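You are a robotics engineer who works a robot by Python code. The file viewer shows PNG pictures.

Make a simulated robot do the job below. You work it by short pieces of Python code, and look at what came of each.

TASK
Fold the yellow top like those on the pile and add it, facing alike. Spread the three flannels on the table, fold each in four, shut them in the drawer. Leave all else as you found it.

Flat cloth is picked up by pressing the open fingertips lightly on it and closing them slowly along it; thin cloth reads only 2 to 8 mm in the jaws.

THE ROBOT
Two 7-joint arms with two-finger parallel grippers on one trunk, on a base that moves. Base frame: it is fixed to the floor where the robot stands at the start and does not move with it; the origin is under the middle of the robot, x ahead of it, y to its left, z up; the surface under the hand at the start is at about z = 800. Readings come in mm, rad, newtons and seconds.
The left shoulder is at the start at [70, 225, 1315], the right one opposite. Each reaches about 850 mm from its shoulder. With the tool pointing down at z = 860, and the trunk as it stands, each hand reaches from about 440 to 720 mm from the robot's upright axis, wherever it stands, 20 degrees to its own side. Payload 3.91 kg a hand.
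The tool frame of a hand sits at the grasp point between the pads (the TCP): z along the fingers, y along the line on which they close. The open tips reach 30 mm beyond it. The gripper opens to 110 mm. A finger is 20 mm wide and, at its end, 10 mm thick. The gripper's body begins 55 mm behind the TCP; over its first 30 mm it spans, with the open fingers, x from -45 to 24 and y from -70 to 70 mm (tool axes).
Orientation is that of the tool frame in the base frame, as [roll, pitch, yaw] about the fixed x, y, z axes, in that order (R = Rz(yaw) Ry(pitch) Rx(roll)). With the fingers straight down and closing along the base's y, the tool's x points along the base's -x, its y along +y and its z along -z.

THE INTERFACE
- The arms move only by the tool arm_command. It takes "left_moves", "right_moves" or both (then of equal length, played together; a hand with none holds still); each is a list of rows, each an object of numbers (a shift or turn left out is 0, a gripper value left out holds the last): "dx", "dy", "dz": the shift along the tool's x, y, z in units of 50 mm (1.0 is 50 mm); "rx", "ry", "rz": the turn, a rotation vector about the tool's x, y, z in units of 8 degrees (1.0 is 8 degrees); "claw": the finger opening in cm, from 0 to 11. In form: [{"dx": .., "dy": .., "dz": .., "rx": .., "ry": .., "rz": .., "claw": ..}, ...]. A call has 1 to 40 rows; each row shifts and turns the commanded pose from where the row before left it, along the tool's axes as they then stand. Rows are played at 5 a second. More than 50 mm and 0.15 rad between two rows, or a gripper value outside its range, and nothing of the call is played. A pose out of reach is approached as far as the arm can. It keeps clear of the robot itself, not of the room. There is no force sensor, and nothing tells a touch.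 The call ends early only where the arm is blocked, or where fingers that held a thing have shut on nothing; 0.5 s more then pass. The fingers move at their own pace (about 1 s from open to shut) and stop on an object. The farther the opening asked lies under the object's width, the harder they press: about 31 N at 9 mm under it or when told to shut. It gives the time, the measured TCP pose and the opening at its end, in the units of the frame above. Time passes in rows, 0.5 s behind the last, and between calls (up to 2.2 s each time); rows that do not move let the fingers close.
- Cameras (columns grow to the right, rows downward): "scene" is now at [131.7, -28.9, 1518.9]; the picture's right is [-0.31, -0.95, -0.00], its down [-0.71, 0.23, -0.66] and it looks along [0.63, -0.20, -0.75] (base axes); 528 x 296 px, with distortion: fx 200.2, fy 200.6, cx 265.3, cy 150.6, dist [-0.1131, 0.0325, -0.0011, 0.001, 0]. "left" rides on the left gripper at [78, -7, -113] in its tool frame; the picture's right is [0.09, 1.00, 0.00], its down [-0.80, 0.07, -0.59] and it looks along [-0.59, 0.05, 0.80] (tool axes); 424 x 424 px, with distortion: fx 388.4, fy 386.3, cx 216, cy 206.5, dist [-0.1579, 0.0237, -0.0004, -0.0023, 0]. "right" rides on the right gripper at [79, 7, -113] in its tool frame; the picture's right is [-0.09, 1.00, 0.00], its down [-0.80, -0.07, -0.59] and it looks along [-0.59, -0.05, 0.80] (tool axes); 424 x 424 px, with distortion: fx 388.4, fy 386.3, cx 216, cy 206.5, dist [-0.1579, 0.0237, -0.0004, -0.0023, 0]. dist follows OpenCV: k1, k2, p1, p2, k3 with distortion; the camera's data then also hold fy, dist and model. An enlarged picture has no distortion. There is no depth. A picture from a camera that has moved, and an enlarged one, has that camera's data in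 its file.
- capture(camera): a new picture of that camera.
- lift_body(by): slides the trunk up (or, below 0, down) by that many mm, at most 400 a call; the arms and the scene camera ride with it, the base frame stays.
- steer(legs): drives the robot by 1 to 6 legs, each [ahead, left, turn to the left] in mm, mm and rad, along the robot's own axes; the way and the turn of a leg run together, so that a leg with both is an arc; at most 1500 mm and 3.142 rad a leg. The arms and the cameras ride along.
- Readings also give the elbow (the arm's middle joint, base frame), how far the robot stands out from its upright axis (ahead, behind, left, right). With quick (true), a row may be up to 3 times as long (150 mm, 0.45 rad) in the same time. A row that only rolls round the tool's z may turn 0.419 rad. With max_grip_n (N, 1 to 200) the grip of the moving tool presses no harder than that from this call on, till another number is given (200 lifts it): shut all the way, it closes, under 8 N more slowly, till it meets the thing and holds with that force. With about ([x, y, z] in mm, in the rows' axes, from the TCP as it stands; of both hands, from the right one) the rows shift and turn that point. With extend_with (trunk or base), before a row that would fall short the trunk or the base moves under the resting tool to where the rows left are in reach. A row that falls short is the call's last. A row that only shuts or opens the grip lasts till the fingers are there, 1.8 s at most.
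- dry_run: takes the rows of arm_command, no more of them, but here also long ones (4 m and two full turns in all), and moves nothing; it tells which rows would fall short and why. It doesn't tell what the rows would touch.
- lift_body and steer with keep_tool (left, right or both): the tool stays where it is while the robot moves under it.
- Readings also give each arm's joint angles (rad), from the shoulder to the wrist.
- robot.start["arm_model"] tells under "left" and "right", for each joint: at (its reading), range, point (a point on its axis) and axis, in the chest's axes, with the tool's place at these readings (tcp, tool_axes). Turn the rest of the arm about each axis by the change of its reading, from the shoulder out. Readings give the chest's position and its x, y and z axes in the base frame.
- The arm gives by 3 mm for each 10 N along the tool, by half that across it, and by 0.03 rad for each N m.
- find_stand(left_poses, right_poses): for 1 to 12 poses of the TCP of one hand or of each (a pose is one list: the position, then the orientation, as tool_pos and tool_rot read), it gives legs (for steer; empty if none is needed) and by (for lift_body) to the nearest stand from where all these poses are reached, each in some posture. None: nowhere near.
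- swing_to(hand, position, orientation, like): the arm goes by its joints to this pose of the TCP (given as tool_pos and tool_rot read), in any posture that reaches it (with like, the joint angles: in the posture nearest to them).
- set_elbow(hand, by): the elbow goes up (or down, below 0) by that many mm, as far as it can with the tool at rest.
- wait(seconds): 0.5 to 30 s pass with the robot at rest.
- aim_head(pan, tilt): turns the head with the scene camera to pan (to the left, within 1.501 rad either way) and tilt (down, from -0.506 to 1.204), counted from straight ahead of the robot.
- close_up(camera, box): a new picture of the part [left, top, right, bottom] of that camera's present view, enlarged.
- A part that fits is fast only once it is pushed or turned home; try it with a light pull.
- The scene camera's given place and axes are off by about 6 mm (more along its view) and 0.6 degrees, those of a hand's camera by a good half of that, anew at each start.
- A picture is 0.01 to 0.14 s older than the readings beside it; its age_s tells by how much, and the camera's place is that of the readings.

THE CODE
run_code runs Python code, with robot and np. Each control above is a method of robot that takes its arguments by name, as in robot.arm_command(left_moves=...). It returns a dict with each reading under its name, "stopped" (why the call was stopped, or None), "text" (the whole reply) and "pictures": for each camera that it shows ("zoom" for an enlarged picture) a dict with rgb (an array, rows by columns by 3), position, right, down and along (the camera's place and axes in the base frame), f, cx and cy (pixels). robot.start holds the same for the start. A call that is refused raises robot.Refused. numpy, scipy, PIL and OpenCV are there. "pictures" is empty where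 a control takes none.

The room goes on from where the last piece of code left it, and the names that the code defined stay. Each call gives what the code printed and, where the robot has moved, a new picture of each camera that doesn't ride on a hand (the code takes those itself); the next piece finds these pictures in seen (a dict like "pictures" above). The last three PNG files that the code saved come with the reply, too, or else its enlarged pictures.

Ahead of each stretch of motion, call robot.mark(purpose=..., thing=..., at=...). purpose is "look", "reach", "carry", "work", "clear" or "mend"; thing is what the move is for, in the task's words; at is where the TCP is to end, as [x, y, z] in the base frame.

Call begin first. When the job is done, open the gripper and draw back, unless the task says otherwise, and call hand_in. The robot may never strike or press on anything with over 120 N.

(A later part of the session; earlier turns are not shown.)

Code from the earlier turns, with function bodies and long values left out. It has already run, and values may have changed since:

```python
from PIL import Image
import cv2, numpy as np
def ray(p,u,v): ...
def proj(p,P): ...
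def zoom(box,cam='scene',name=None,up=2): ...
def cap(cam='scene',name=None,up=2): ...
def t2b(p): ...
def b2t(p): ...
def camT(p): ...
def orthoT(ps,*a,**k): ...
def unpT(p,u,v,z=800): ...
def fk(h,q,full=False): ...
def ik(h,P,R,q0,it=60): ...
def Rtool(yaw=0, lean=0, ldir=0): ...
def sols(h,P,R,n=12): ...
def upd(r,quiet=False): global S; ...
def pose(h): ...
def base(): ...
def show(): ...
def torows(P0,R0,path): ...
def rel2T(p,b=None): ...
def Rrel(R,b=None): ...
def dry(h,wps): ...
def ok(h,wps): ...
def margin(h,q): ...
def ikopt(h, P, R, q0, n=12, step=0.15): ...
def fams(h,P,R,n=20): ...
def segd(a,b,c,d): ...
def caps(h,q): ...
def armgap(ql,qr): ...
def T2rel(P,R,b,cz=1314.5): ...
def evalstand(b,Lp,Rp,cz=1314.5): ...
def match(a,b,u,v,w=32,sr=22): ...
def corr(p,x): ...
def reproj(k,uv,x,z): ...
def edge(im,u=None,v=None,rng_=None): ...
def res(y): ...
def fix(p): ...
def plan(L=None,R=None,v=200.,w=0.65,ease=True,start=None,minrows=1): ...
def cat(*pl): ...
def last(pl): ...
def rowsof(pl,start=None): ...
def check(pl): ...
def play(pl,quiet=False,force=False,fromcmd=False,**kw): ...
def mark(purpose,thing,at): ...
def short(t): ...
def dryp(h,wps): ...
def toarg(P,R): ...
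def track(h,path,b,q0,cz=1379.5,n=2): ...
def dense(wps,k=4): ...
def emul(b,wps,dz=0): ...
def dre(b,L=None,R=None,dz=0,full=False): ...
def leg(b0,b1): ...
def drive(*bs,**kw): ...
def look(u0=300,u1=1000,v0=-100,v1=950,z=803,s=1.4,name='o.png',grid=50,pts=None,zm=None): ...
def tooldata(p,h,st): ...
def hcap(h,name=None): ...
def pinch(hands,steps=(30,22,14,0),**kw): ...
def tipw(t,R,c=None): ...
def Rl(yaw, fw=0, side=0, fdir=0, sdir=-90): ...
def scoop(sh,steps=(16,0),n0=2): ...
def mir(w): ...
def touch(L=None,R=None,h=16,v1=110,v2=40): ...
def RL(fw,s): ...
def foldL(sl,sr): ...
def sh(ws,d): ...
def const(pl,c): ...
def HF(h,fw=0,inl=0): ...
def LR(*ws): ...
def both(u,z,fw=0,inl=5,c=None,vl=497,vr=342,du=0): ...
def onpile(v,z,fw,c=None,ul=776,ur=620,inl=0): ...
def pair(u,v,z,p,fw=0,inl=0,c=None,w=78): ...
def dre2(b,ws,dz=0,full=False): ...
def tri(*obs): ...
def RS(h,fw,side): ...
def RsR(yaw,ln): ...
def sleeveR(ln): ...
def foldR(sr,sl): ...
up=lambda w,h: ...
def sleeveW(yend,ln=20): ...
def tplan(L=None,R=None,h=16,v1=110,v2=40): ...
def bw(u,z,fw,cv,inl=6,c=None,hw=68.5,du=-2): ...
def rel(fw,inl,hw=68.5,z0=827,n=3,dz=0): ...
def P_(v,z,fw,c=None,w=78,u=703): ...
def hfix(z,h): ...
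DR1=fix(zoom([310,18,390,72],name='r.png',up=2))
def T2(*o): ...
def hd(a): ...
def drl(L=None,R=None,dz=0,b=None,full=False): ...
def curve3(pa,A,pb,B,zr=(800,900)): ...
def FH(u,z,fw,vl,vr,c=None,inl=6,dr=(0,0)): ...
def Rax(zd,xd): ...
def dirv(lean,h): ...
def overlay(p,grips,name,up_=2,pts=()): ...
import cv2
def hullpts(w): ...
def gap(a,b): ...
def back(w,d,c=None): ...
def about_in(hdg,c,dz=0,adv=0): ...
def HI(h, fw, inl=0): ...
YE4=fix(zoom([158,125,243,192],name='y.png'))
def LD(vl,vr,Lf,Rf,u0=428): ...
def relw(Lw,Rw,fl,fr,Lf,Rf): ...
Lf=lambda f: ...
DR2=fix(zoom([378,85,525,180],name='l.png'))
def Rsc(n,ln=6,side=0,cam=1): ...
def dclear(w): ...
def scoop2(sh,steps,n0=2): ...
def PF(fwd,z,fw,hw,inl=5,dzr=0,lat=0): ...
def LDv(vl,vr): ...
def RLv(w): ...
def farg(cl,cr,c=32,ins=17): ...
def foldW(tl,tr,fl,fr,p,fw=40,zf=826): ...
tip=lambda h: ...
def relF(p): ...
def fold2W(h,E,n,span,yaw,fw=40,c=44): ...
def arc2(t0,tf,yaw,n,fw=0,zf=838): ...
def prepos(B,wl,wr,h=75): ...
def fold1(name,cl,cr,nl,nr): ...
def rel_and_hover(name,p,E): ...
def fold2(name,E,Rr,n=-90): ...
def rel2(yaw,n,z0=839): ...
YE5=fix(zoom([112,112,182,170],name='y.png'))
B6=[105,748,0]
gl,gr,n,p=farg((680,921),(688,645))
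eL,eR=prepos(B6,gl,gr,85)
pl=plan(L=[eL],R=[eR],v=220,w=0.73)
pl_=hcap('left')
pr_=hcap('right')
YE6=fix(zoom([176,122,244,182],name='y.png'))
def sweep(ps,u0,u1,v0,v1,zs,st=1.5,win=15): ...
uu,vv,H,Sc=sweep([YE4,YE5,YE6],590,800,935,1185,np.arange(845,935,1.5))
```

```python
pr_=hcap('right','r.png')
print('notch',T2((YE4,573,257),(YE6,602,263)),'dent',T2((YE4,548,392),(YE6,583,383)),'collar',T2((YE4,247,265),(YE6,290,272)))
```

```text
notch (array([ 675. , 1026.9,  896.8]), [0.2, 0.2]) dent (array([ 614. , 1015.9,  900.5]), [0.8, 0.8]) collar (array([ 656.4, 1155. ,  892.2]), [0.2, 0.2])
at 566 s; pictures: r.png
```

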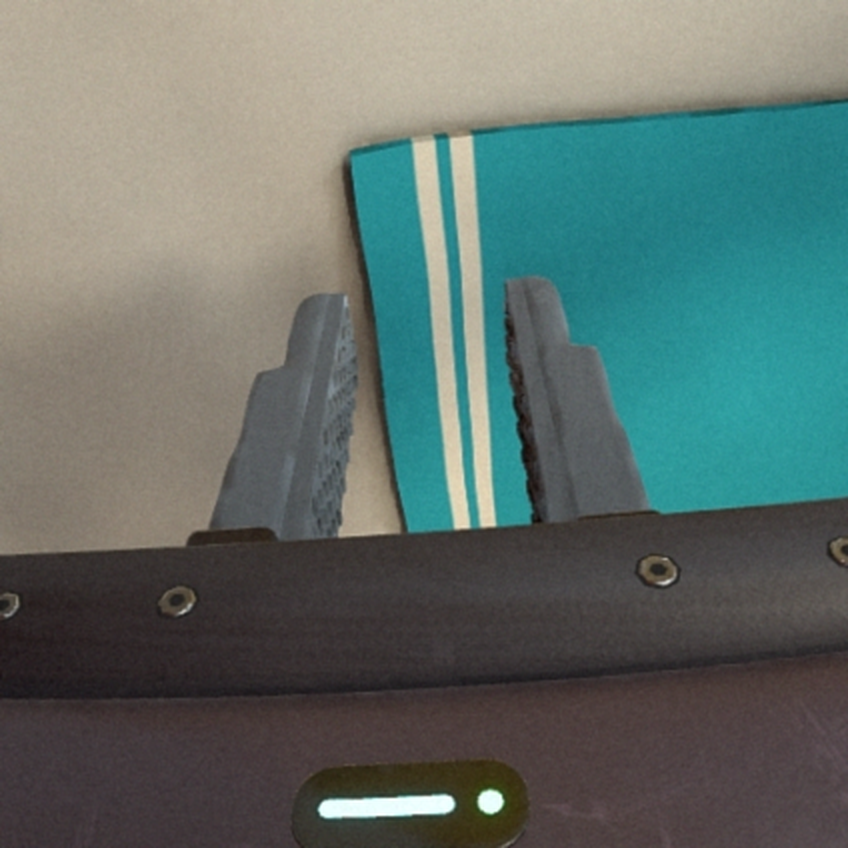

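```python
_farg=farg
def farg(cl,cr,c=32,ins=17):
    gl,gr,n,p=_farg(cl,cr,c,ins);t=gl[0]+30*gl[1][:,2]+[0,0,0.5]
    return tipw(t,Rsc(p+180,6,5,-1),c),gr,n,p
print(farg((679.5,922),(690,646))[0][1].round(2))
p=fold1('teal',(679.5,922),(690,646),(404,911),(409,638))
farg=_farg
pl_=hcap('left','l.png');pr_=hcap('right','r.png')
ps=look(350,620,600,960,812,2.6,zm=90)
```

```text
[[-0.   1.  -0.1]
 [ 1.   0.1  0.1]
 [ 0.1 -0.1 -1. ]]
t 567.9 stopped None base(T) [106.2 753.2  -0.4] chest z 1339.3 out [640.0, 260.0, 300.0, 290.0]
  left P [672.3 901.2 833.4] z-axis [-0.11, 0.08, -0.99] open 32.4 q [1.24, 0.06, -1.98, 0.54, -1.19, 0.16, 0.62] elb [ 460.1  973.9 1233. ]
  right P [680.2 662.5 832.6] z-axis [-0.1, -0.0, -0.99] open 32.4 q [0.59, -0.19, -0.21, 0.78, 0.27, -1.49, -1.61] elb [ 354.1  586.  1106. ]
  err {'left': array([ 1. , -0.9,  1.2]), 'right': array([-0.3, -0.2,  0.8])} rows 7
t 569.7 stopped None base(T) [106.1 753.2  -0.4] chest z 1339.3 out [630.0, 260.0, 320.0, 290.0]
  left P [661.5 899.9 833.2] z-axis [-0.11, 0.08, -0.99] open 5.9 q [1.24, 0.12, -1.95, 0.65, -1.19, 0.11, 0.66] elb [ 460.8  989.4 1235. ]
  right P [669.5 662.  832.8] z-axis [-0.1, -0.0, -0.99] open 5.1 q [0.54, -0.18, -0.22, 0.86, 0.28, -1.52, -1.61] elb [ 343.4  583.6 1097. ]
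t 573.5 stopped None base(T) [106.2 753.2  -0.4] chest z 1339.3 out [350.0, 260.0, 480.0, 440.0]
  left P [421.7 898.3 849.3] z-axis [0.64, -0.03, -0.76] open 5.1 q [1.03, 0.68, -2.55, 2.03, 0.97, -1.16, -0.14] elb [ 377.5 1153.3 1201. ]
  right P [425.4 654.5 848.4] z-axis [0.64, 0.05, -0.77] open 4.3 q [-0.35, 0.52, -0.96, 1.98, 0.82, -0.73, -1.28] elb [  92.  391. 1083.]
  err {'left': array([-0.3,  2. , -1.6]), 'right': array([-1.1,  1.2, -2.5])} rows 12
at 573 s; pictures: scene, l.png, r.png, o.png
```

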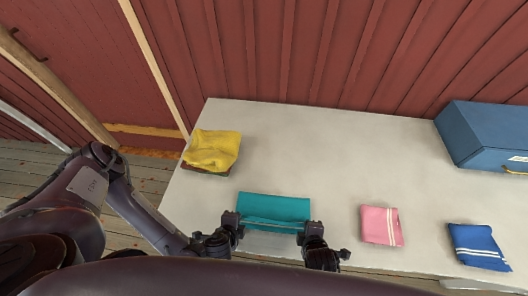

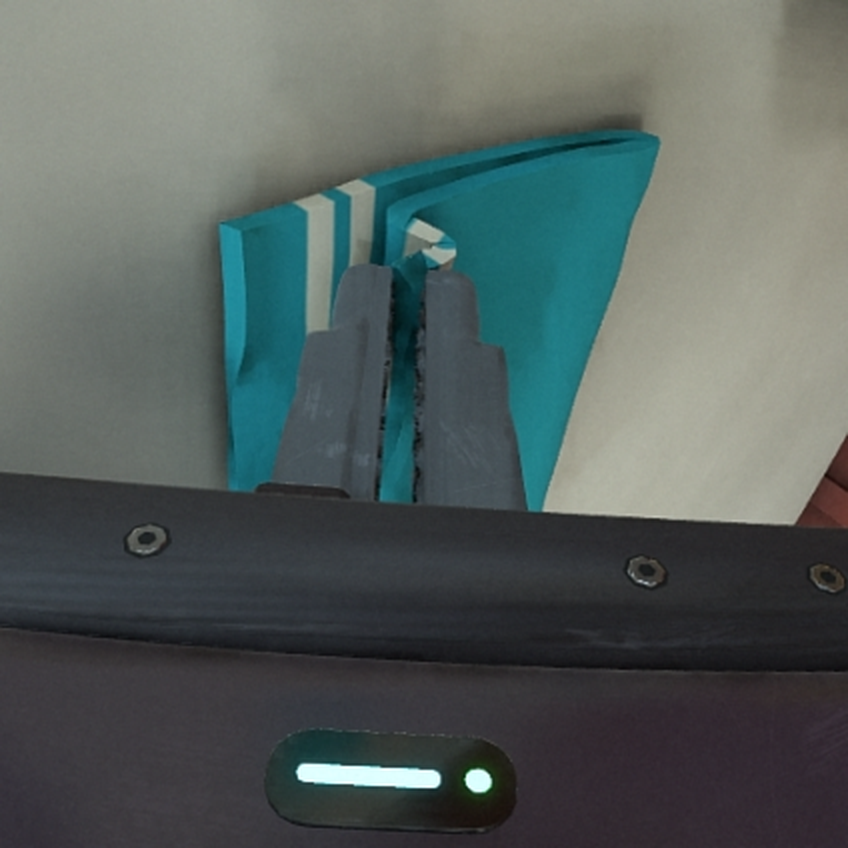

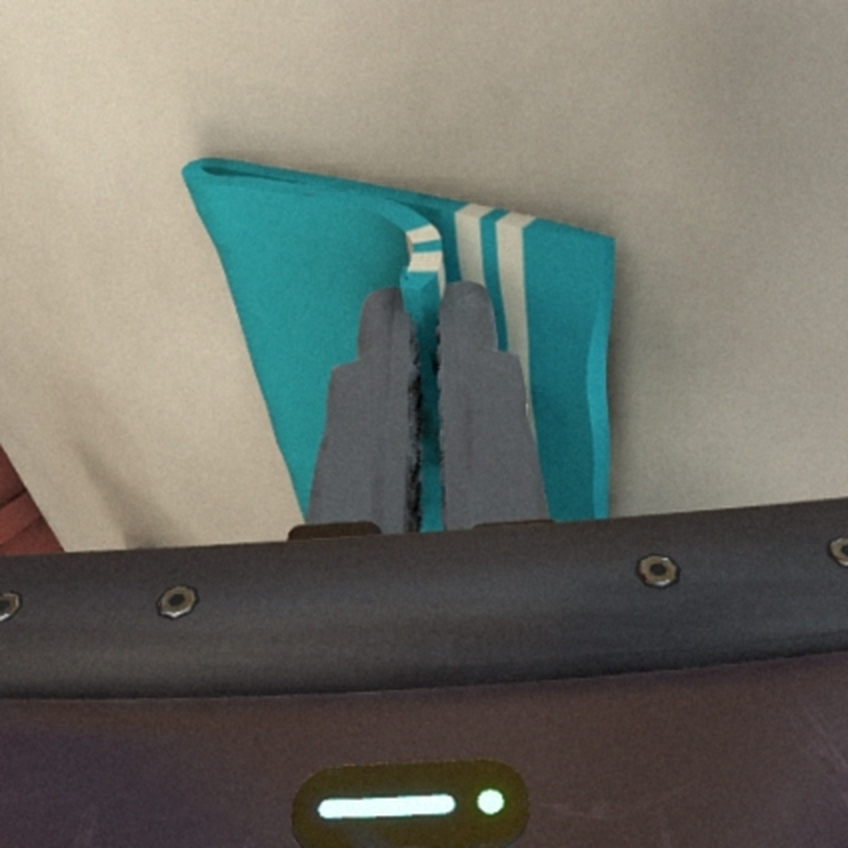

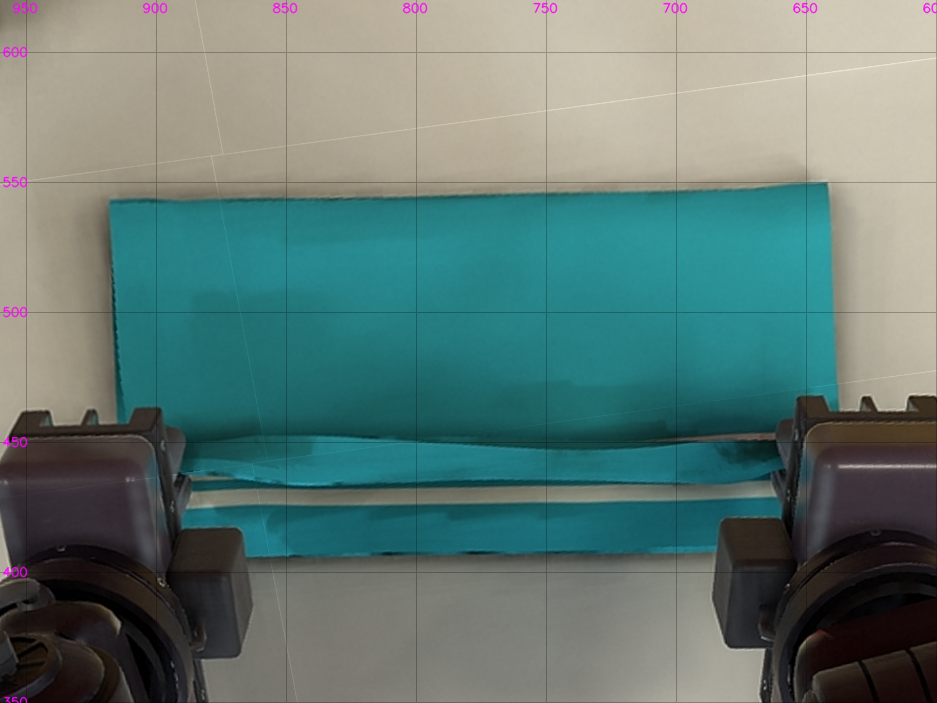

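```python
YE7=fix(zoom([176,122,244,182],name='y.png'))
g=rel_and_hover('teal',p,(475,915))
pl_=hcap('left','l.png')
orthoT(pl_,390,560,840,970,z=809,s=5,name='r.png',grid=20)
ps=look(350,620,600,960,810,2.6,zm=90)
```

```text
ok
t 577.9 stopped None base(T) [106.2 753.2  -0.4] chest z 1339.0 out [460.0, 260.0, 520.0, 350.0]
  left P [469.9 901.9 878.3] z-axis [0.0, -0.16, -0.99] open 44.1 q [0.77, 0.87, -1.3, 1.88, -1.2, -0.48, -0.74] elb [ 328.4 1190.6 1193. ]
  right P [465.6 502.8 953.8] z-axis [0.31, 0.01, -0.95] open 32.4 q [-0.44, 0.03, -0.09, 2.3, 0.65, -1.52, -2.14] elb [  63.6  519.9 1060. ]
  err {'left': array([-1.3,  0.2,  0.2]), 'right': array([-1.4, -0.4,  0.3])} rows 19
at 578 s; pictures: scene, l.png, r.png, o.png
```

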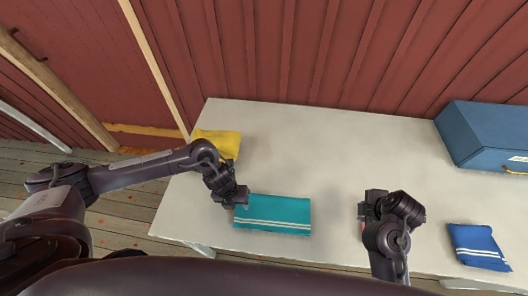

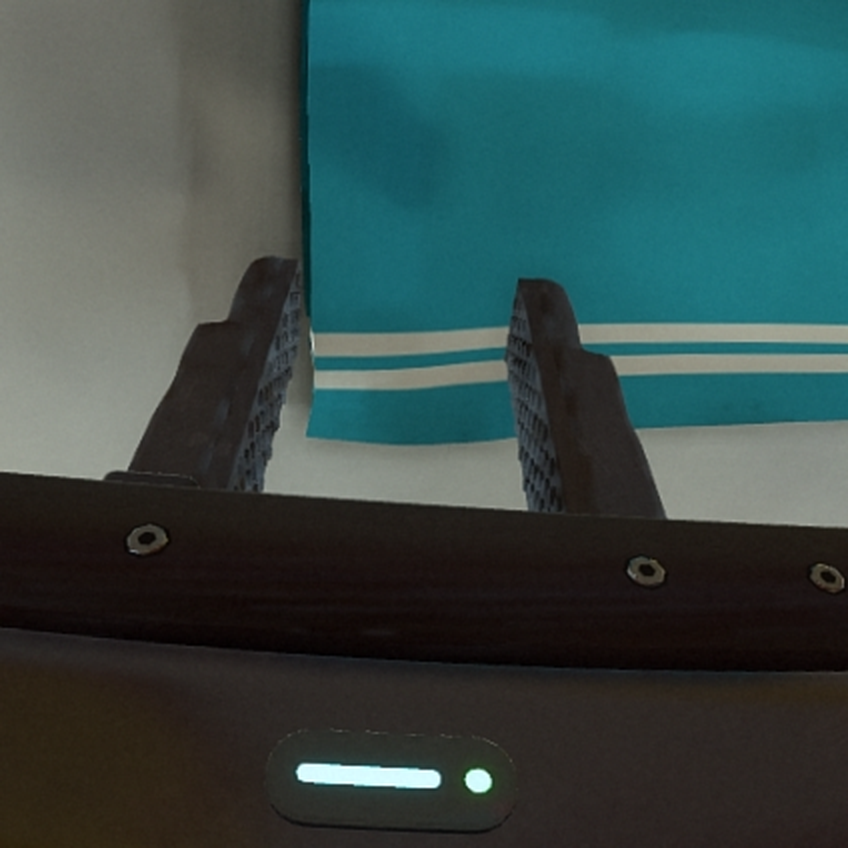

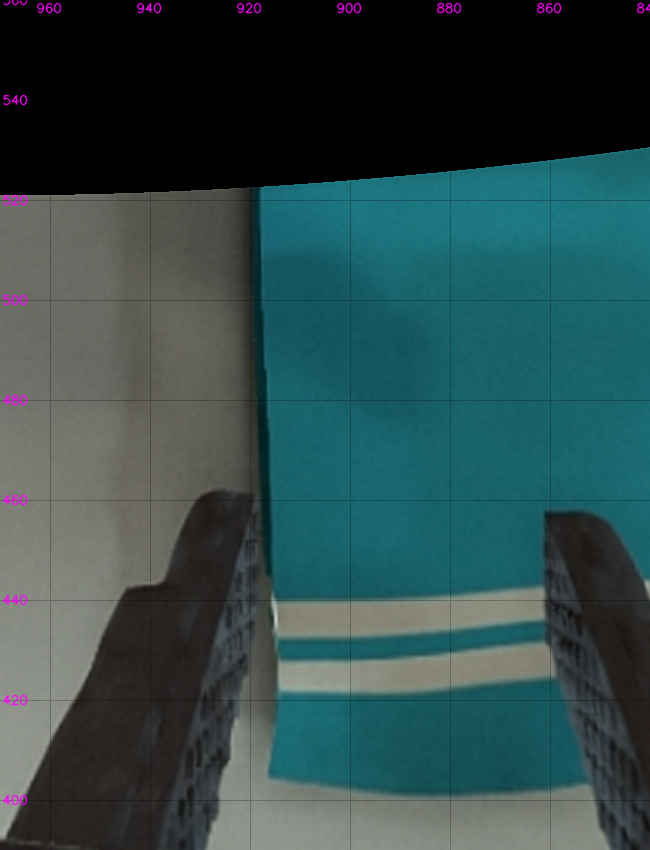

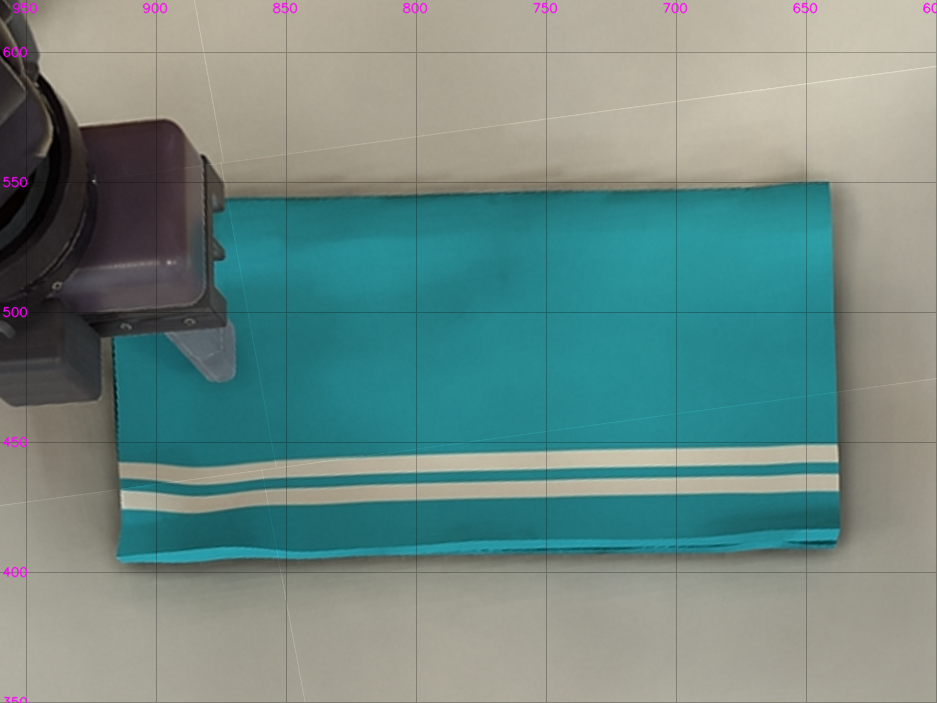

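```python
r=fold2('teal',(474,917.5),(482,639),n=-88.5)
pl_=hcap('left','l.png');z=zoom([245,170,335,250],name='z.png')
```

```text
t 579.2 stopped None base(T) [106.2 753.2  -0.4] chest z 1339.2 out [470.0, 260.0, 510.0, 350.0]
  left P [474.5 903.6 834.7] z-axis [0.01, -0.15, -0.99] open 44.1 q [0.72, 0.83, -1.34, 1.75, -1.08, -0.49, -0.87] elb [ 326.2 1181.9 1179. ]
  right P [465.6 501.8 953.5] z-axis [0.31, 0.01, -0.95] open 32.4 q [-0.44, 0.02, -0.08, 2.29, 0.65, -1.52, -2.15] elb [  64.1  522.  1060. ]
  err {'left': array([ 0.1, -0.6,  1.6])} rows 5
t 581.1 stopped None base(T) [106.2 753.2  -0.4] chest z 1339.1 out [470.0, 260.0, 500.0, 350.0]
  left P [475.9 885.8 835.7] z-axis [0.0, -0.16, -0.99] open 9.8 q [0.72, 0.78, -1.34, 1.74, -1.09, -0.5, -0.84] elb [ 333.4 1172.3 1173. ]
  right P [465.8 501.6 953.3] z-axis [0.31, 0.01, -0.95] open 32.4 q [-0.44, 0.02, -0.08, 2.29, 0.65, -1.52, -2.15] elb [  65.1  522.3 1060. ]
t 584.5 stopped None base(T) [106.2 753.2  -0.4] chest z 1339.1 out [480.0, 260.0, 290.0, 350.0]
  left P [481.1 694.4 862.6] z-axis [-0.0, 0.0, -1.0] open 8.2 q [1.27, 0.01, -1.94, 1.4, -1.16, -0.24, -0.13] elb [ 463.   956.1 1243. ]
  right P [466.3 500.7 953. ] z-axis [0.31, 0.01, -0.95] open 32.4 q [-0.44, 0.02, -0.08, 2.29, 0.65, -1.52, -2.15] elb [  64.1  522.  1060. ]
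  err {'left': array([ 0.5,  1.4, -5.4])} rows 12
at 585 s; pictures: scene, l.png, z.png
```

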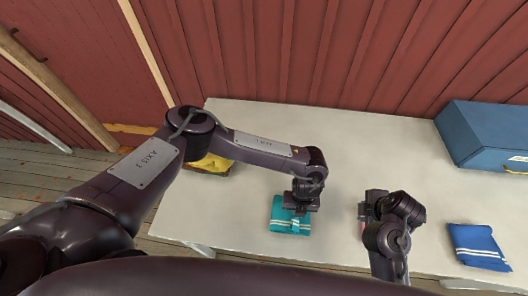

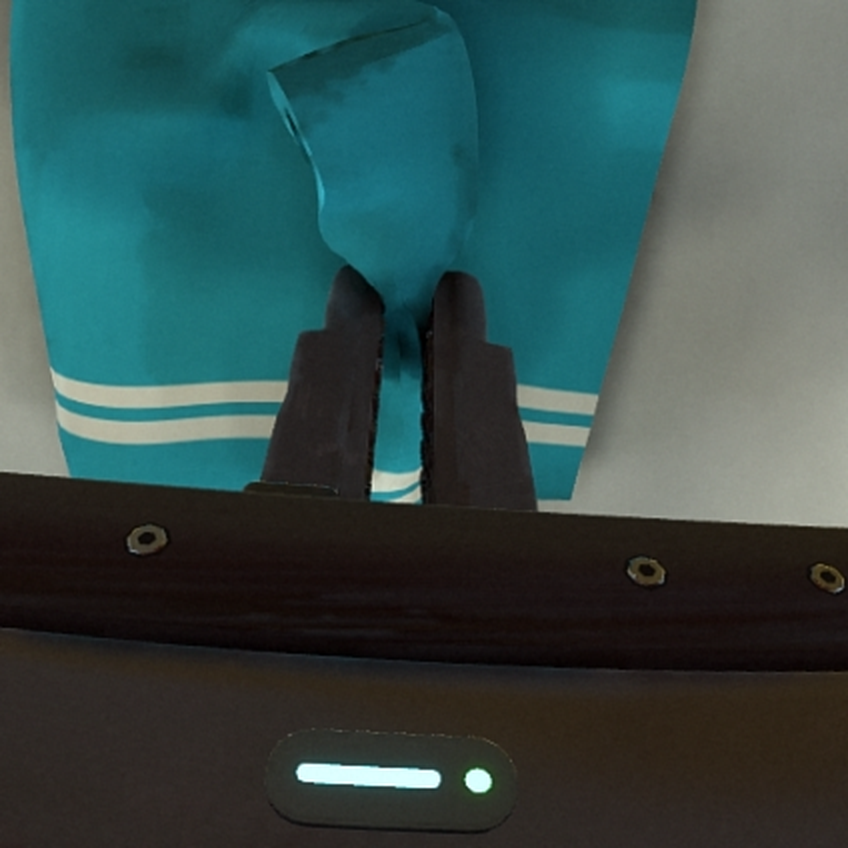

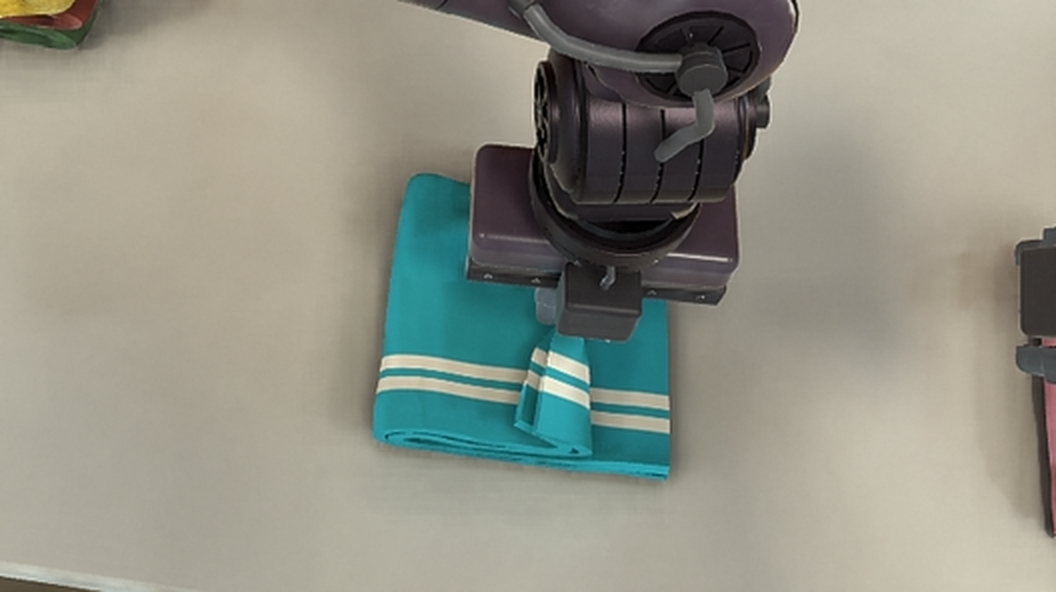

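```python
pl=rel2(181.5,-88.5)
mark('clear','teal flannel',last(pl)['left'][0])
r=play(pl)
pl_=hcap('left','l.png');z=zoom([245,170,335,250],name='z.png')
ps=look(350,620,-80,820,815,1.4,zm=90)
```

```text
t 586.9 stopped None base(T) [106.2 753.2  -0.4] chest z 1339.1 out [480.0, 260.0, 290.0, 350.0]
  left P [481.3 664.  943.1] z-axis [0.01, -0.14, -0.99] open 48.8 q [1.36, 0.09, -1.79, 1.6, -1.2, -0.21, -0.05] elb [ 472.4  978.7 1274. ]
  right P [466.3 500.7 952.9] z-axis [0.31, 0.01, -0.95] open 32.4 q [-0.44, 0.02, -0.08, 2.29, 0.65, -1.52, -2.15] elb [  64.1  522.  1060. ]
  err {'left': array([-0.4,  0.4,  0.4])} rows 10
at 587 s; pictures: scene, l.png, z.png, o.png
```

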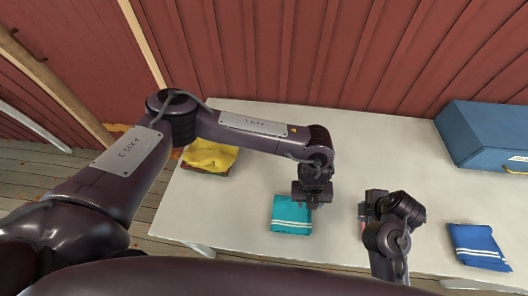

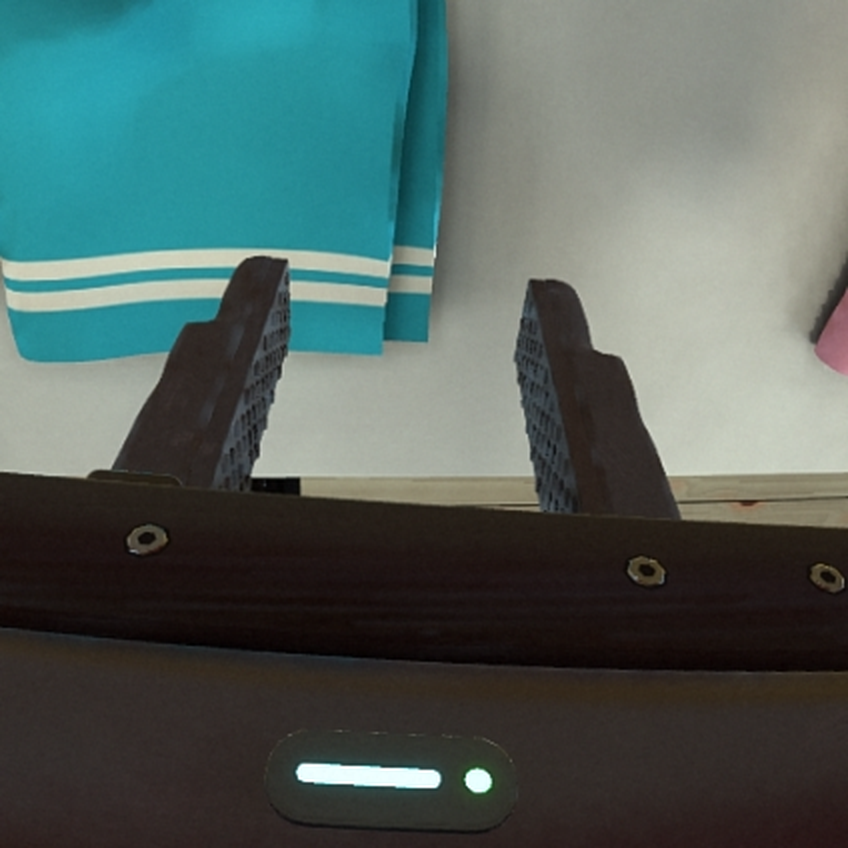

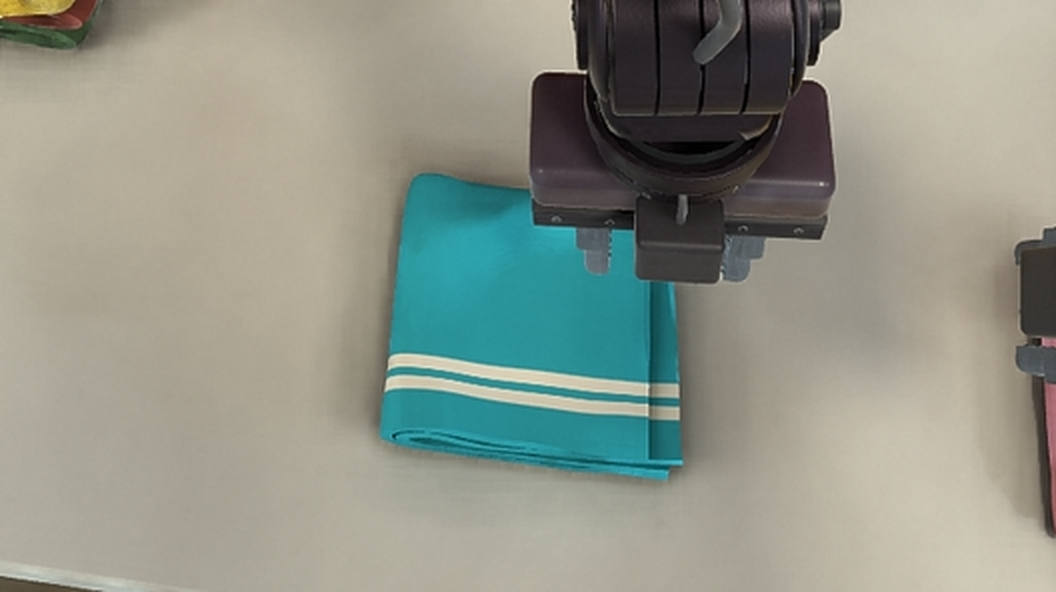

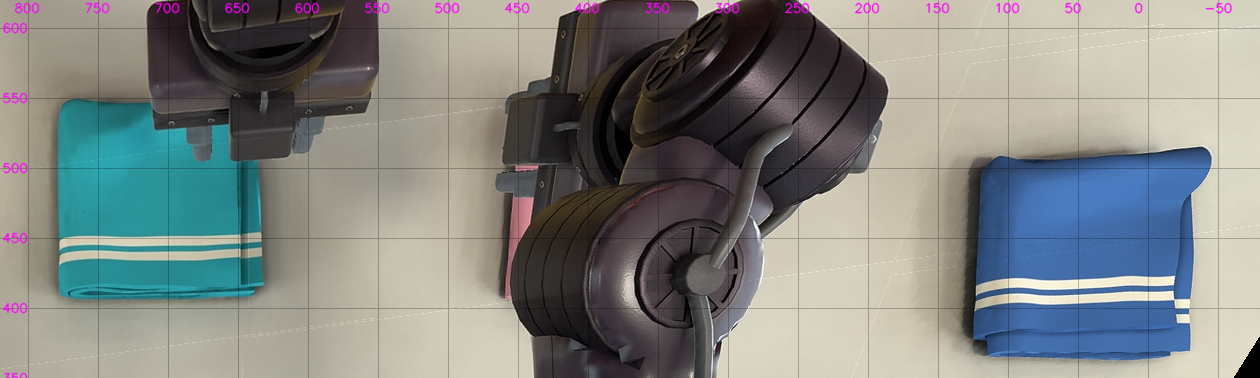

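```python
for hdg in(75,65,50):
    Rp=Rtool(180+hdg,70,hdg);tp=np.array([700,1052,882.]) if hdg>60 else np.array([715,1045,882.])
    Lw=[tipw([540,780,960],Rtool(200,30,50),70),tipw([640,930,975],Rtool(170+hdg,58,hdg),100),tipw(tp+[0,0,65],Rp,100),tipw(tp,Rp,100)]
    pl=plan(L=Lw,v=220,w=0.73);print(hdg,len(pl['left']),short(check(pl)),hullpts(Lw[-1])[:,2].min())
```

```text
75 20 r12 meets body/25.0 868.785544247316
65 18 r12 joint 3, 5 at its end/21.0 868.7855442473159
50 17 ok 868.785544247316
at 587 s; pictures: scene
```

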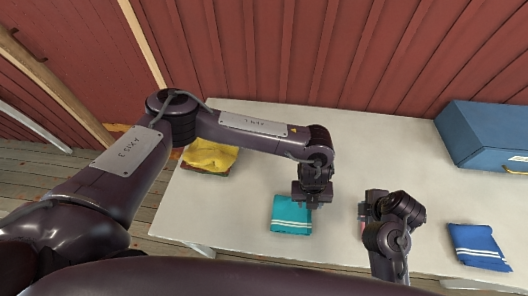

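```python
import inspect, time
show()
```

```text
t 586.9 stopped None base(T) [106.2 753.2  -0.4] chest z 1339.1 out [480.0, 260.0, 290.0, 350.0]
  left P [481.3 664.  943.1] z-axis [0.01, -0.14, -0.99] open 48.8 q [1.36, 0.09, -1.79, 1.6, -1.2, -0.21, -0.05] elb [ 472.4  978.7 1274. ]
  right P [466.3 500.7 952.9] z-axis [0.31, 0.01, -0.95] open 32.4 q [-0.44, 0.02, -0.08, 2.29, 0.65, -1.52, -2.15] elb [  64.1  522.  1060. ]
<lambda> (h)
<lambda> (w, h)
at 587 s; pictures: none, as the robot has not moved
```

```python
r=robot.capture(camera='scene')
from PIL import Image
p=r['pictures']['scene']
Image.fromarray(p['rgb']).resize((1584,888),Image.LANCZOS).save('s.png')
for k in ['DR1','DR2']:
    print(k, type(globals()[k]), globals()[k].keys() if isinstance(globals()[k],dict) else '')
Image.fromarray(DR1['rgb']).resize((DR1['rgb'].shape[1]*2,DR1['rgb'].shape[0]*2),Image.LANCZOS).save('dr1.png')
Image.fromarray(DR2['rgb']).resize((DR2['rgb'].shape[1]*2,DR2['rgb'].shape[0]*2),Image.LANCZOS).save('dr2.png')
```

```text
DR1 <class 'dict'> dict_keys(['position', 'right', 'down', 'along', 'f', 'cx', 'cy', 'age_s', 'rgb'])
DR2 <class 'dict'> dict_keys(['position', 'right', 'down', 'along', 'f', 'cx', 'cy', 'age_s', 'rgb'])
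at 587 s; pictures: s.png, dr1.png, dr2.png
```

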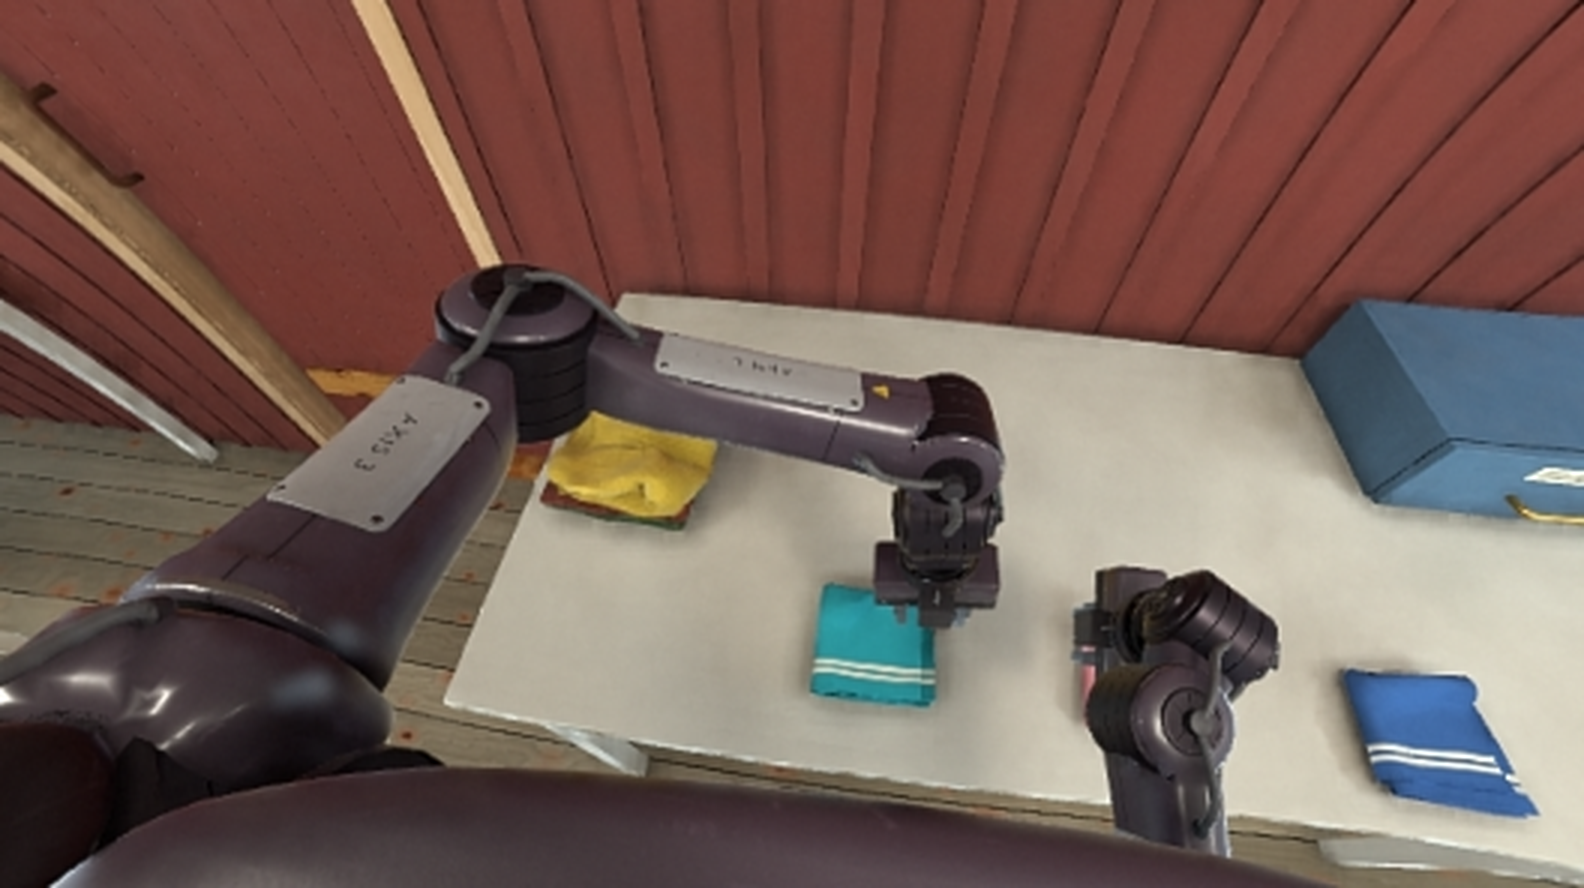

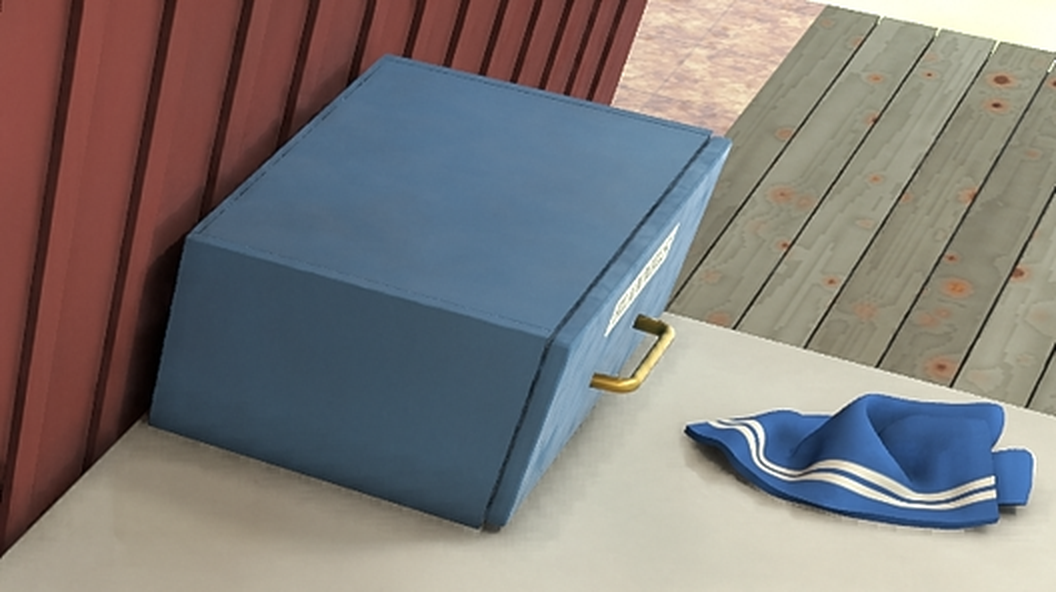

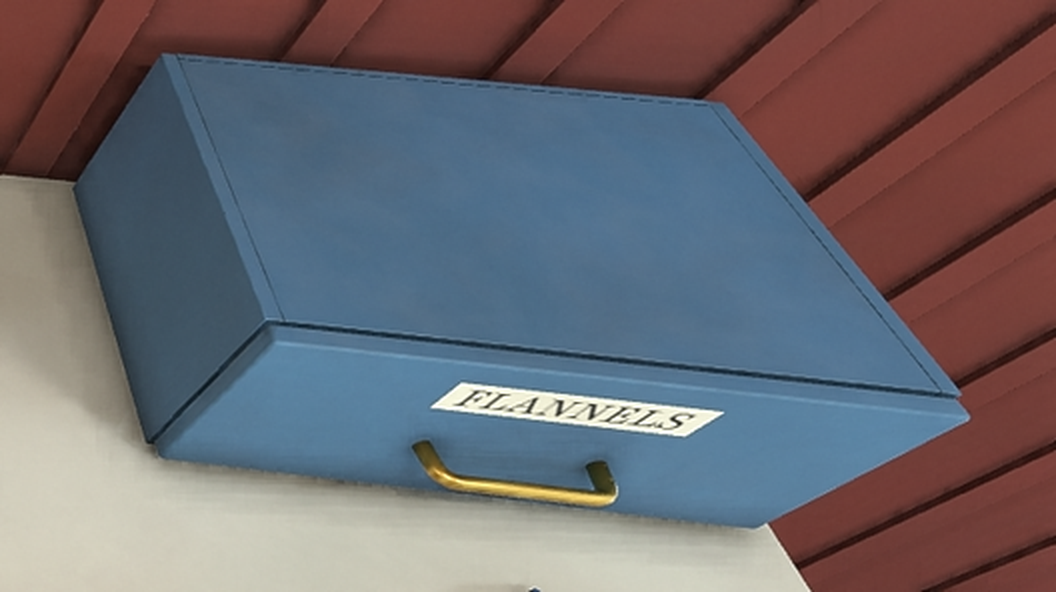

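```python
zoom([160,110,260,190],name='z1.png',up=2)
zoom([255,180,335,250],name='z2.png',up=2)
zoom([435,210,525,280],name='z3.png',up=2)
```

```text
at 587 s; pictures: z1.png, z2.png, z3.png
```

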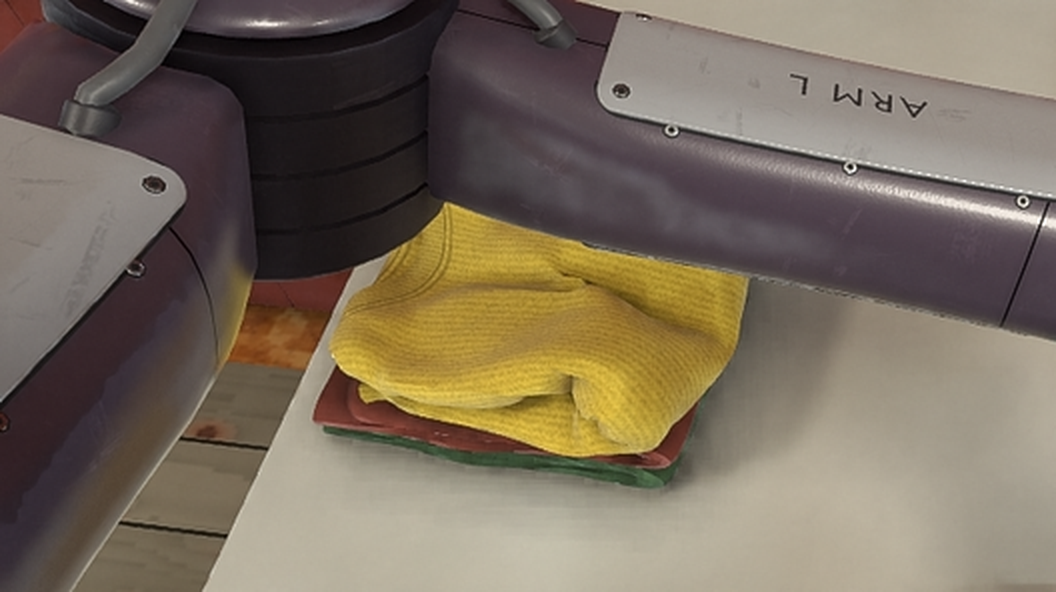

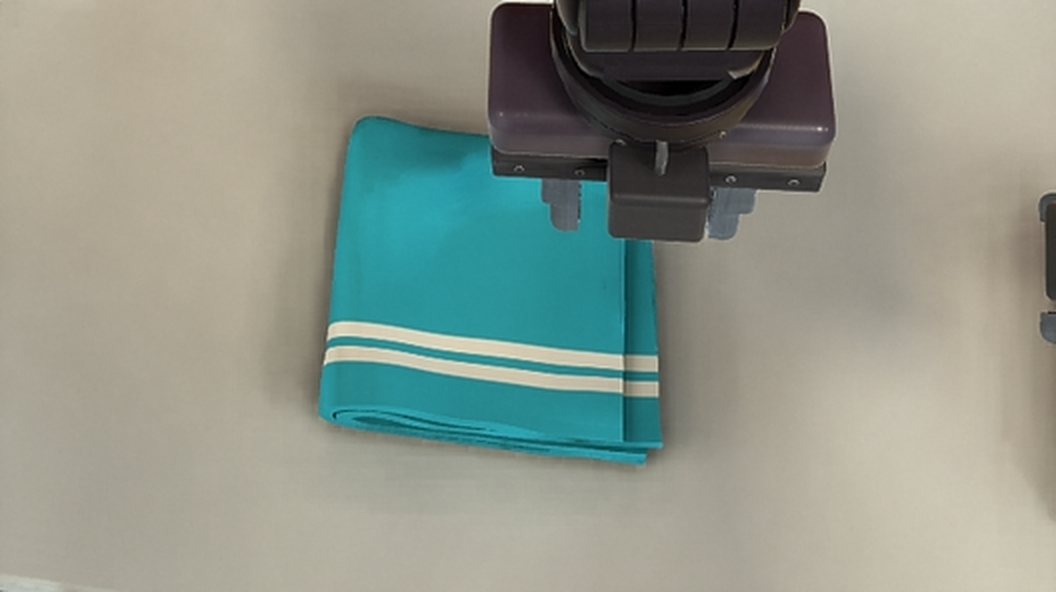

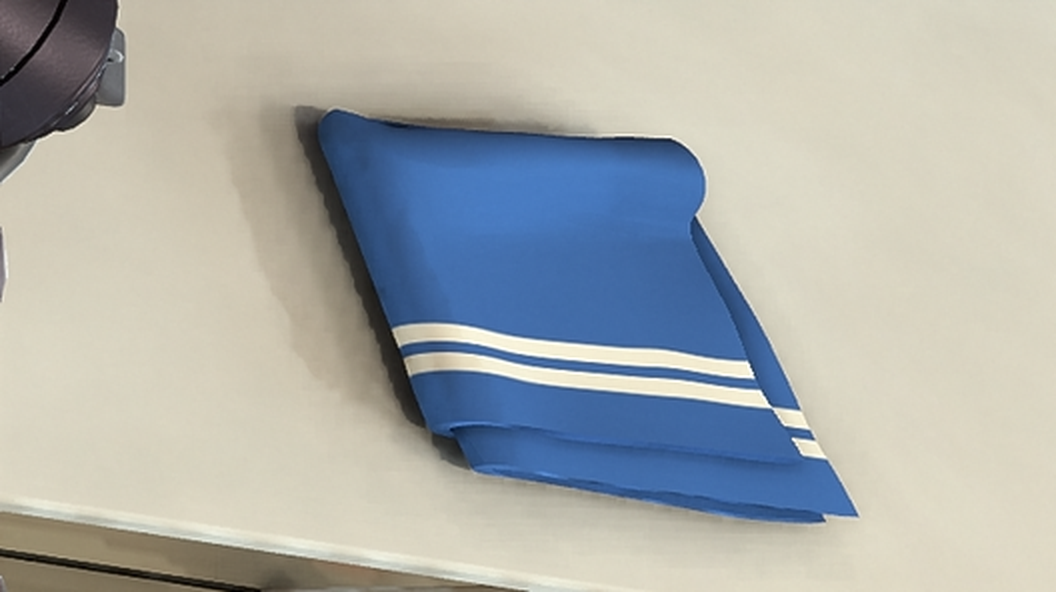

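```python
import os,glob
fs=sorted(glob.glob('*.png'),key=os.path.getmtime)[-16:]
for f in fs: print(f, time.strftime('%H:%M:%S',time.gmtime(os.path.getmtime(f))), Image.open(f).size)
print(os.getcwd())
ks=[k for k,v in globals().items() if isinstance(v,dict) and 'rgb' in v]
print(ks[-40:])
print(np.round(pose('left')[1],2),np.round(pose('right')[1],2))
for h in ['left','right']:
    print(h,[np.round(j['range'],2).tolist() for j in robot.start['arm_model'][h]['joints']] if 'joints' in robot.start['arm_model'][h] else robot.start['arm_model'][h])
```

```text
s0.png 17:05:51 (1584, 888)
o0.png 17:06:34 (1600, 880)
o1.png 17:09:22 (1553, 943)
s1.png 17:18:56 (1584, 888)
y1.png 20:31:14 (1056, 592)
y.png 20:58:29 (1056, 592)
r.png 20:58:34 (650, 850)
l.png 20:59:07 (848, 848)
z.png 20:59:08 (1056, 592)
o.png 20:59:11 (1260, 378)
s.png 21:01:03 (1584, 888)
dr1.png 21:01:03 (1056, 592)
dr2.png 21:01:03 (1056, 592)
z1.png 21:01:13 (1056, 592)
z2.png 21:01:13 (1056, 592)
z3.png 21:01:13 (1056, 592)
/workdir/runs/start0
['z3', 'L0', 'zc', 'zn', 'q', 'P2', 'Lc', 'Rc', 'zz2', 'z1', 'Z1', 'zp', 'zt', 'pl_', 'pr_', 'f1', 'f2', 'PK1', 'BL1', 'DR1', 'TE1', 'YE1', 'TE2', 'TE3', 'YE2', 'TE4', 'TE5', 'PK2', 'YE3', 'PK3', 'PK4', 'zl', 'zr', 'YE4', 'BL2', 'DR2', 'BL3', 'YE5', 'YE6', 'YE7']
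[[ 1.   0.   0. ]
 [ 0.  -1.  -0.1]
 [ 0.   0.1 -1. ]] [[-0.  -0.9  0.3]
 [-1.   0.   0. ]
 [-0.  -0.3 -0.9]]
left {'at': [0.15638, -0.08884, -0.77789, 1.83242, 0.10996, -2.00591, 0.68085], 'range': [[-1.15192, 2.96706], [-0.40143, 2.56563], [-2.56563, 2.56563], [0.03491, 2.51327], [-1.46608, 1.46608], [-2.00713, 2.00713], [-3.00197, 3.00197]], 'point': [[66.9, 157.8, 0.0], [66.9, 227.8, -0.1], [81.1, 219.7, -88.6], [128.0, 186.6, -291.6], [314.0, -4.4, -188.9], [366.7, -47.1, -156.9], [367.0, -47.3, -211.9]], 'axis': [[0.0, -1.0, 0.0022], [0.9874, 0.0003, 0.158], [-0.1574, 0.0908, 0.9833], [-0.7029, -0.7097, -0.047], [-0.3315, 0.2684, 0.9045], [-0.6296, -0.7769, -0.0002], [-0.0044, 0.0034, 1.0]], 'slides': [False, False, False, False, False, False, False], 'tcp': [367.6, -47.7, -346.9], 'tool_axes': [[-1.0, 0.0002, -0.0044], [0.0003, 1.0, -0.0034], [0.0044, -0.0034, -1.0]]}
right {'at': [0.33894, 2.12058, -0.57212, 2.30383, -1.09101, 0.26354, 2.12058], 'range': [[-1.15192, 2.96706], [-0.40143, 2.56563], [-2.56563, 2.56563], [0.03491, 2.51327], [-1.46608, 1.46608], [-2.00713, 2.00713], [-3.00197, 3.00197]], 'point': [[66.9, -152.2, 0.7], [66.9, -222.2, 0.8], [51.2, -298.8, 45.3], [33.4, -483.3, 146.0], [277.4, -397.3, 24.6], [287.8, -414.3, -47.7], [287.9, -414.4, -102.7]], 'axis': [[0.0, -1.0, 0.0022], [-0.9423, -0.0007, -0.3346], [-0.1748, -0.8516, 0.4942], [0.2703, 0.4411, 0.8558], [0.5035, -0.8224, 0.2648], [0.8527, 0.5223, 0.0008], [0.003, -0.0034, -1.0]], 'slides': [False, False, False, False, False, False, False], 'tcp': [288.3, -414.9, -237.7], 'tool_axes': [[-1.0, 0.0002, -0.003], [0.0002, 1.0, -0.0034], [0.003, -0.0034, -1.0]]}
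at 587 s; pictures: none, as the robot has not moved
```

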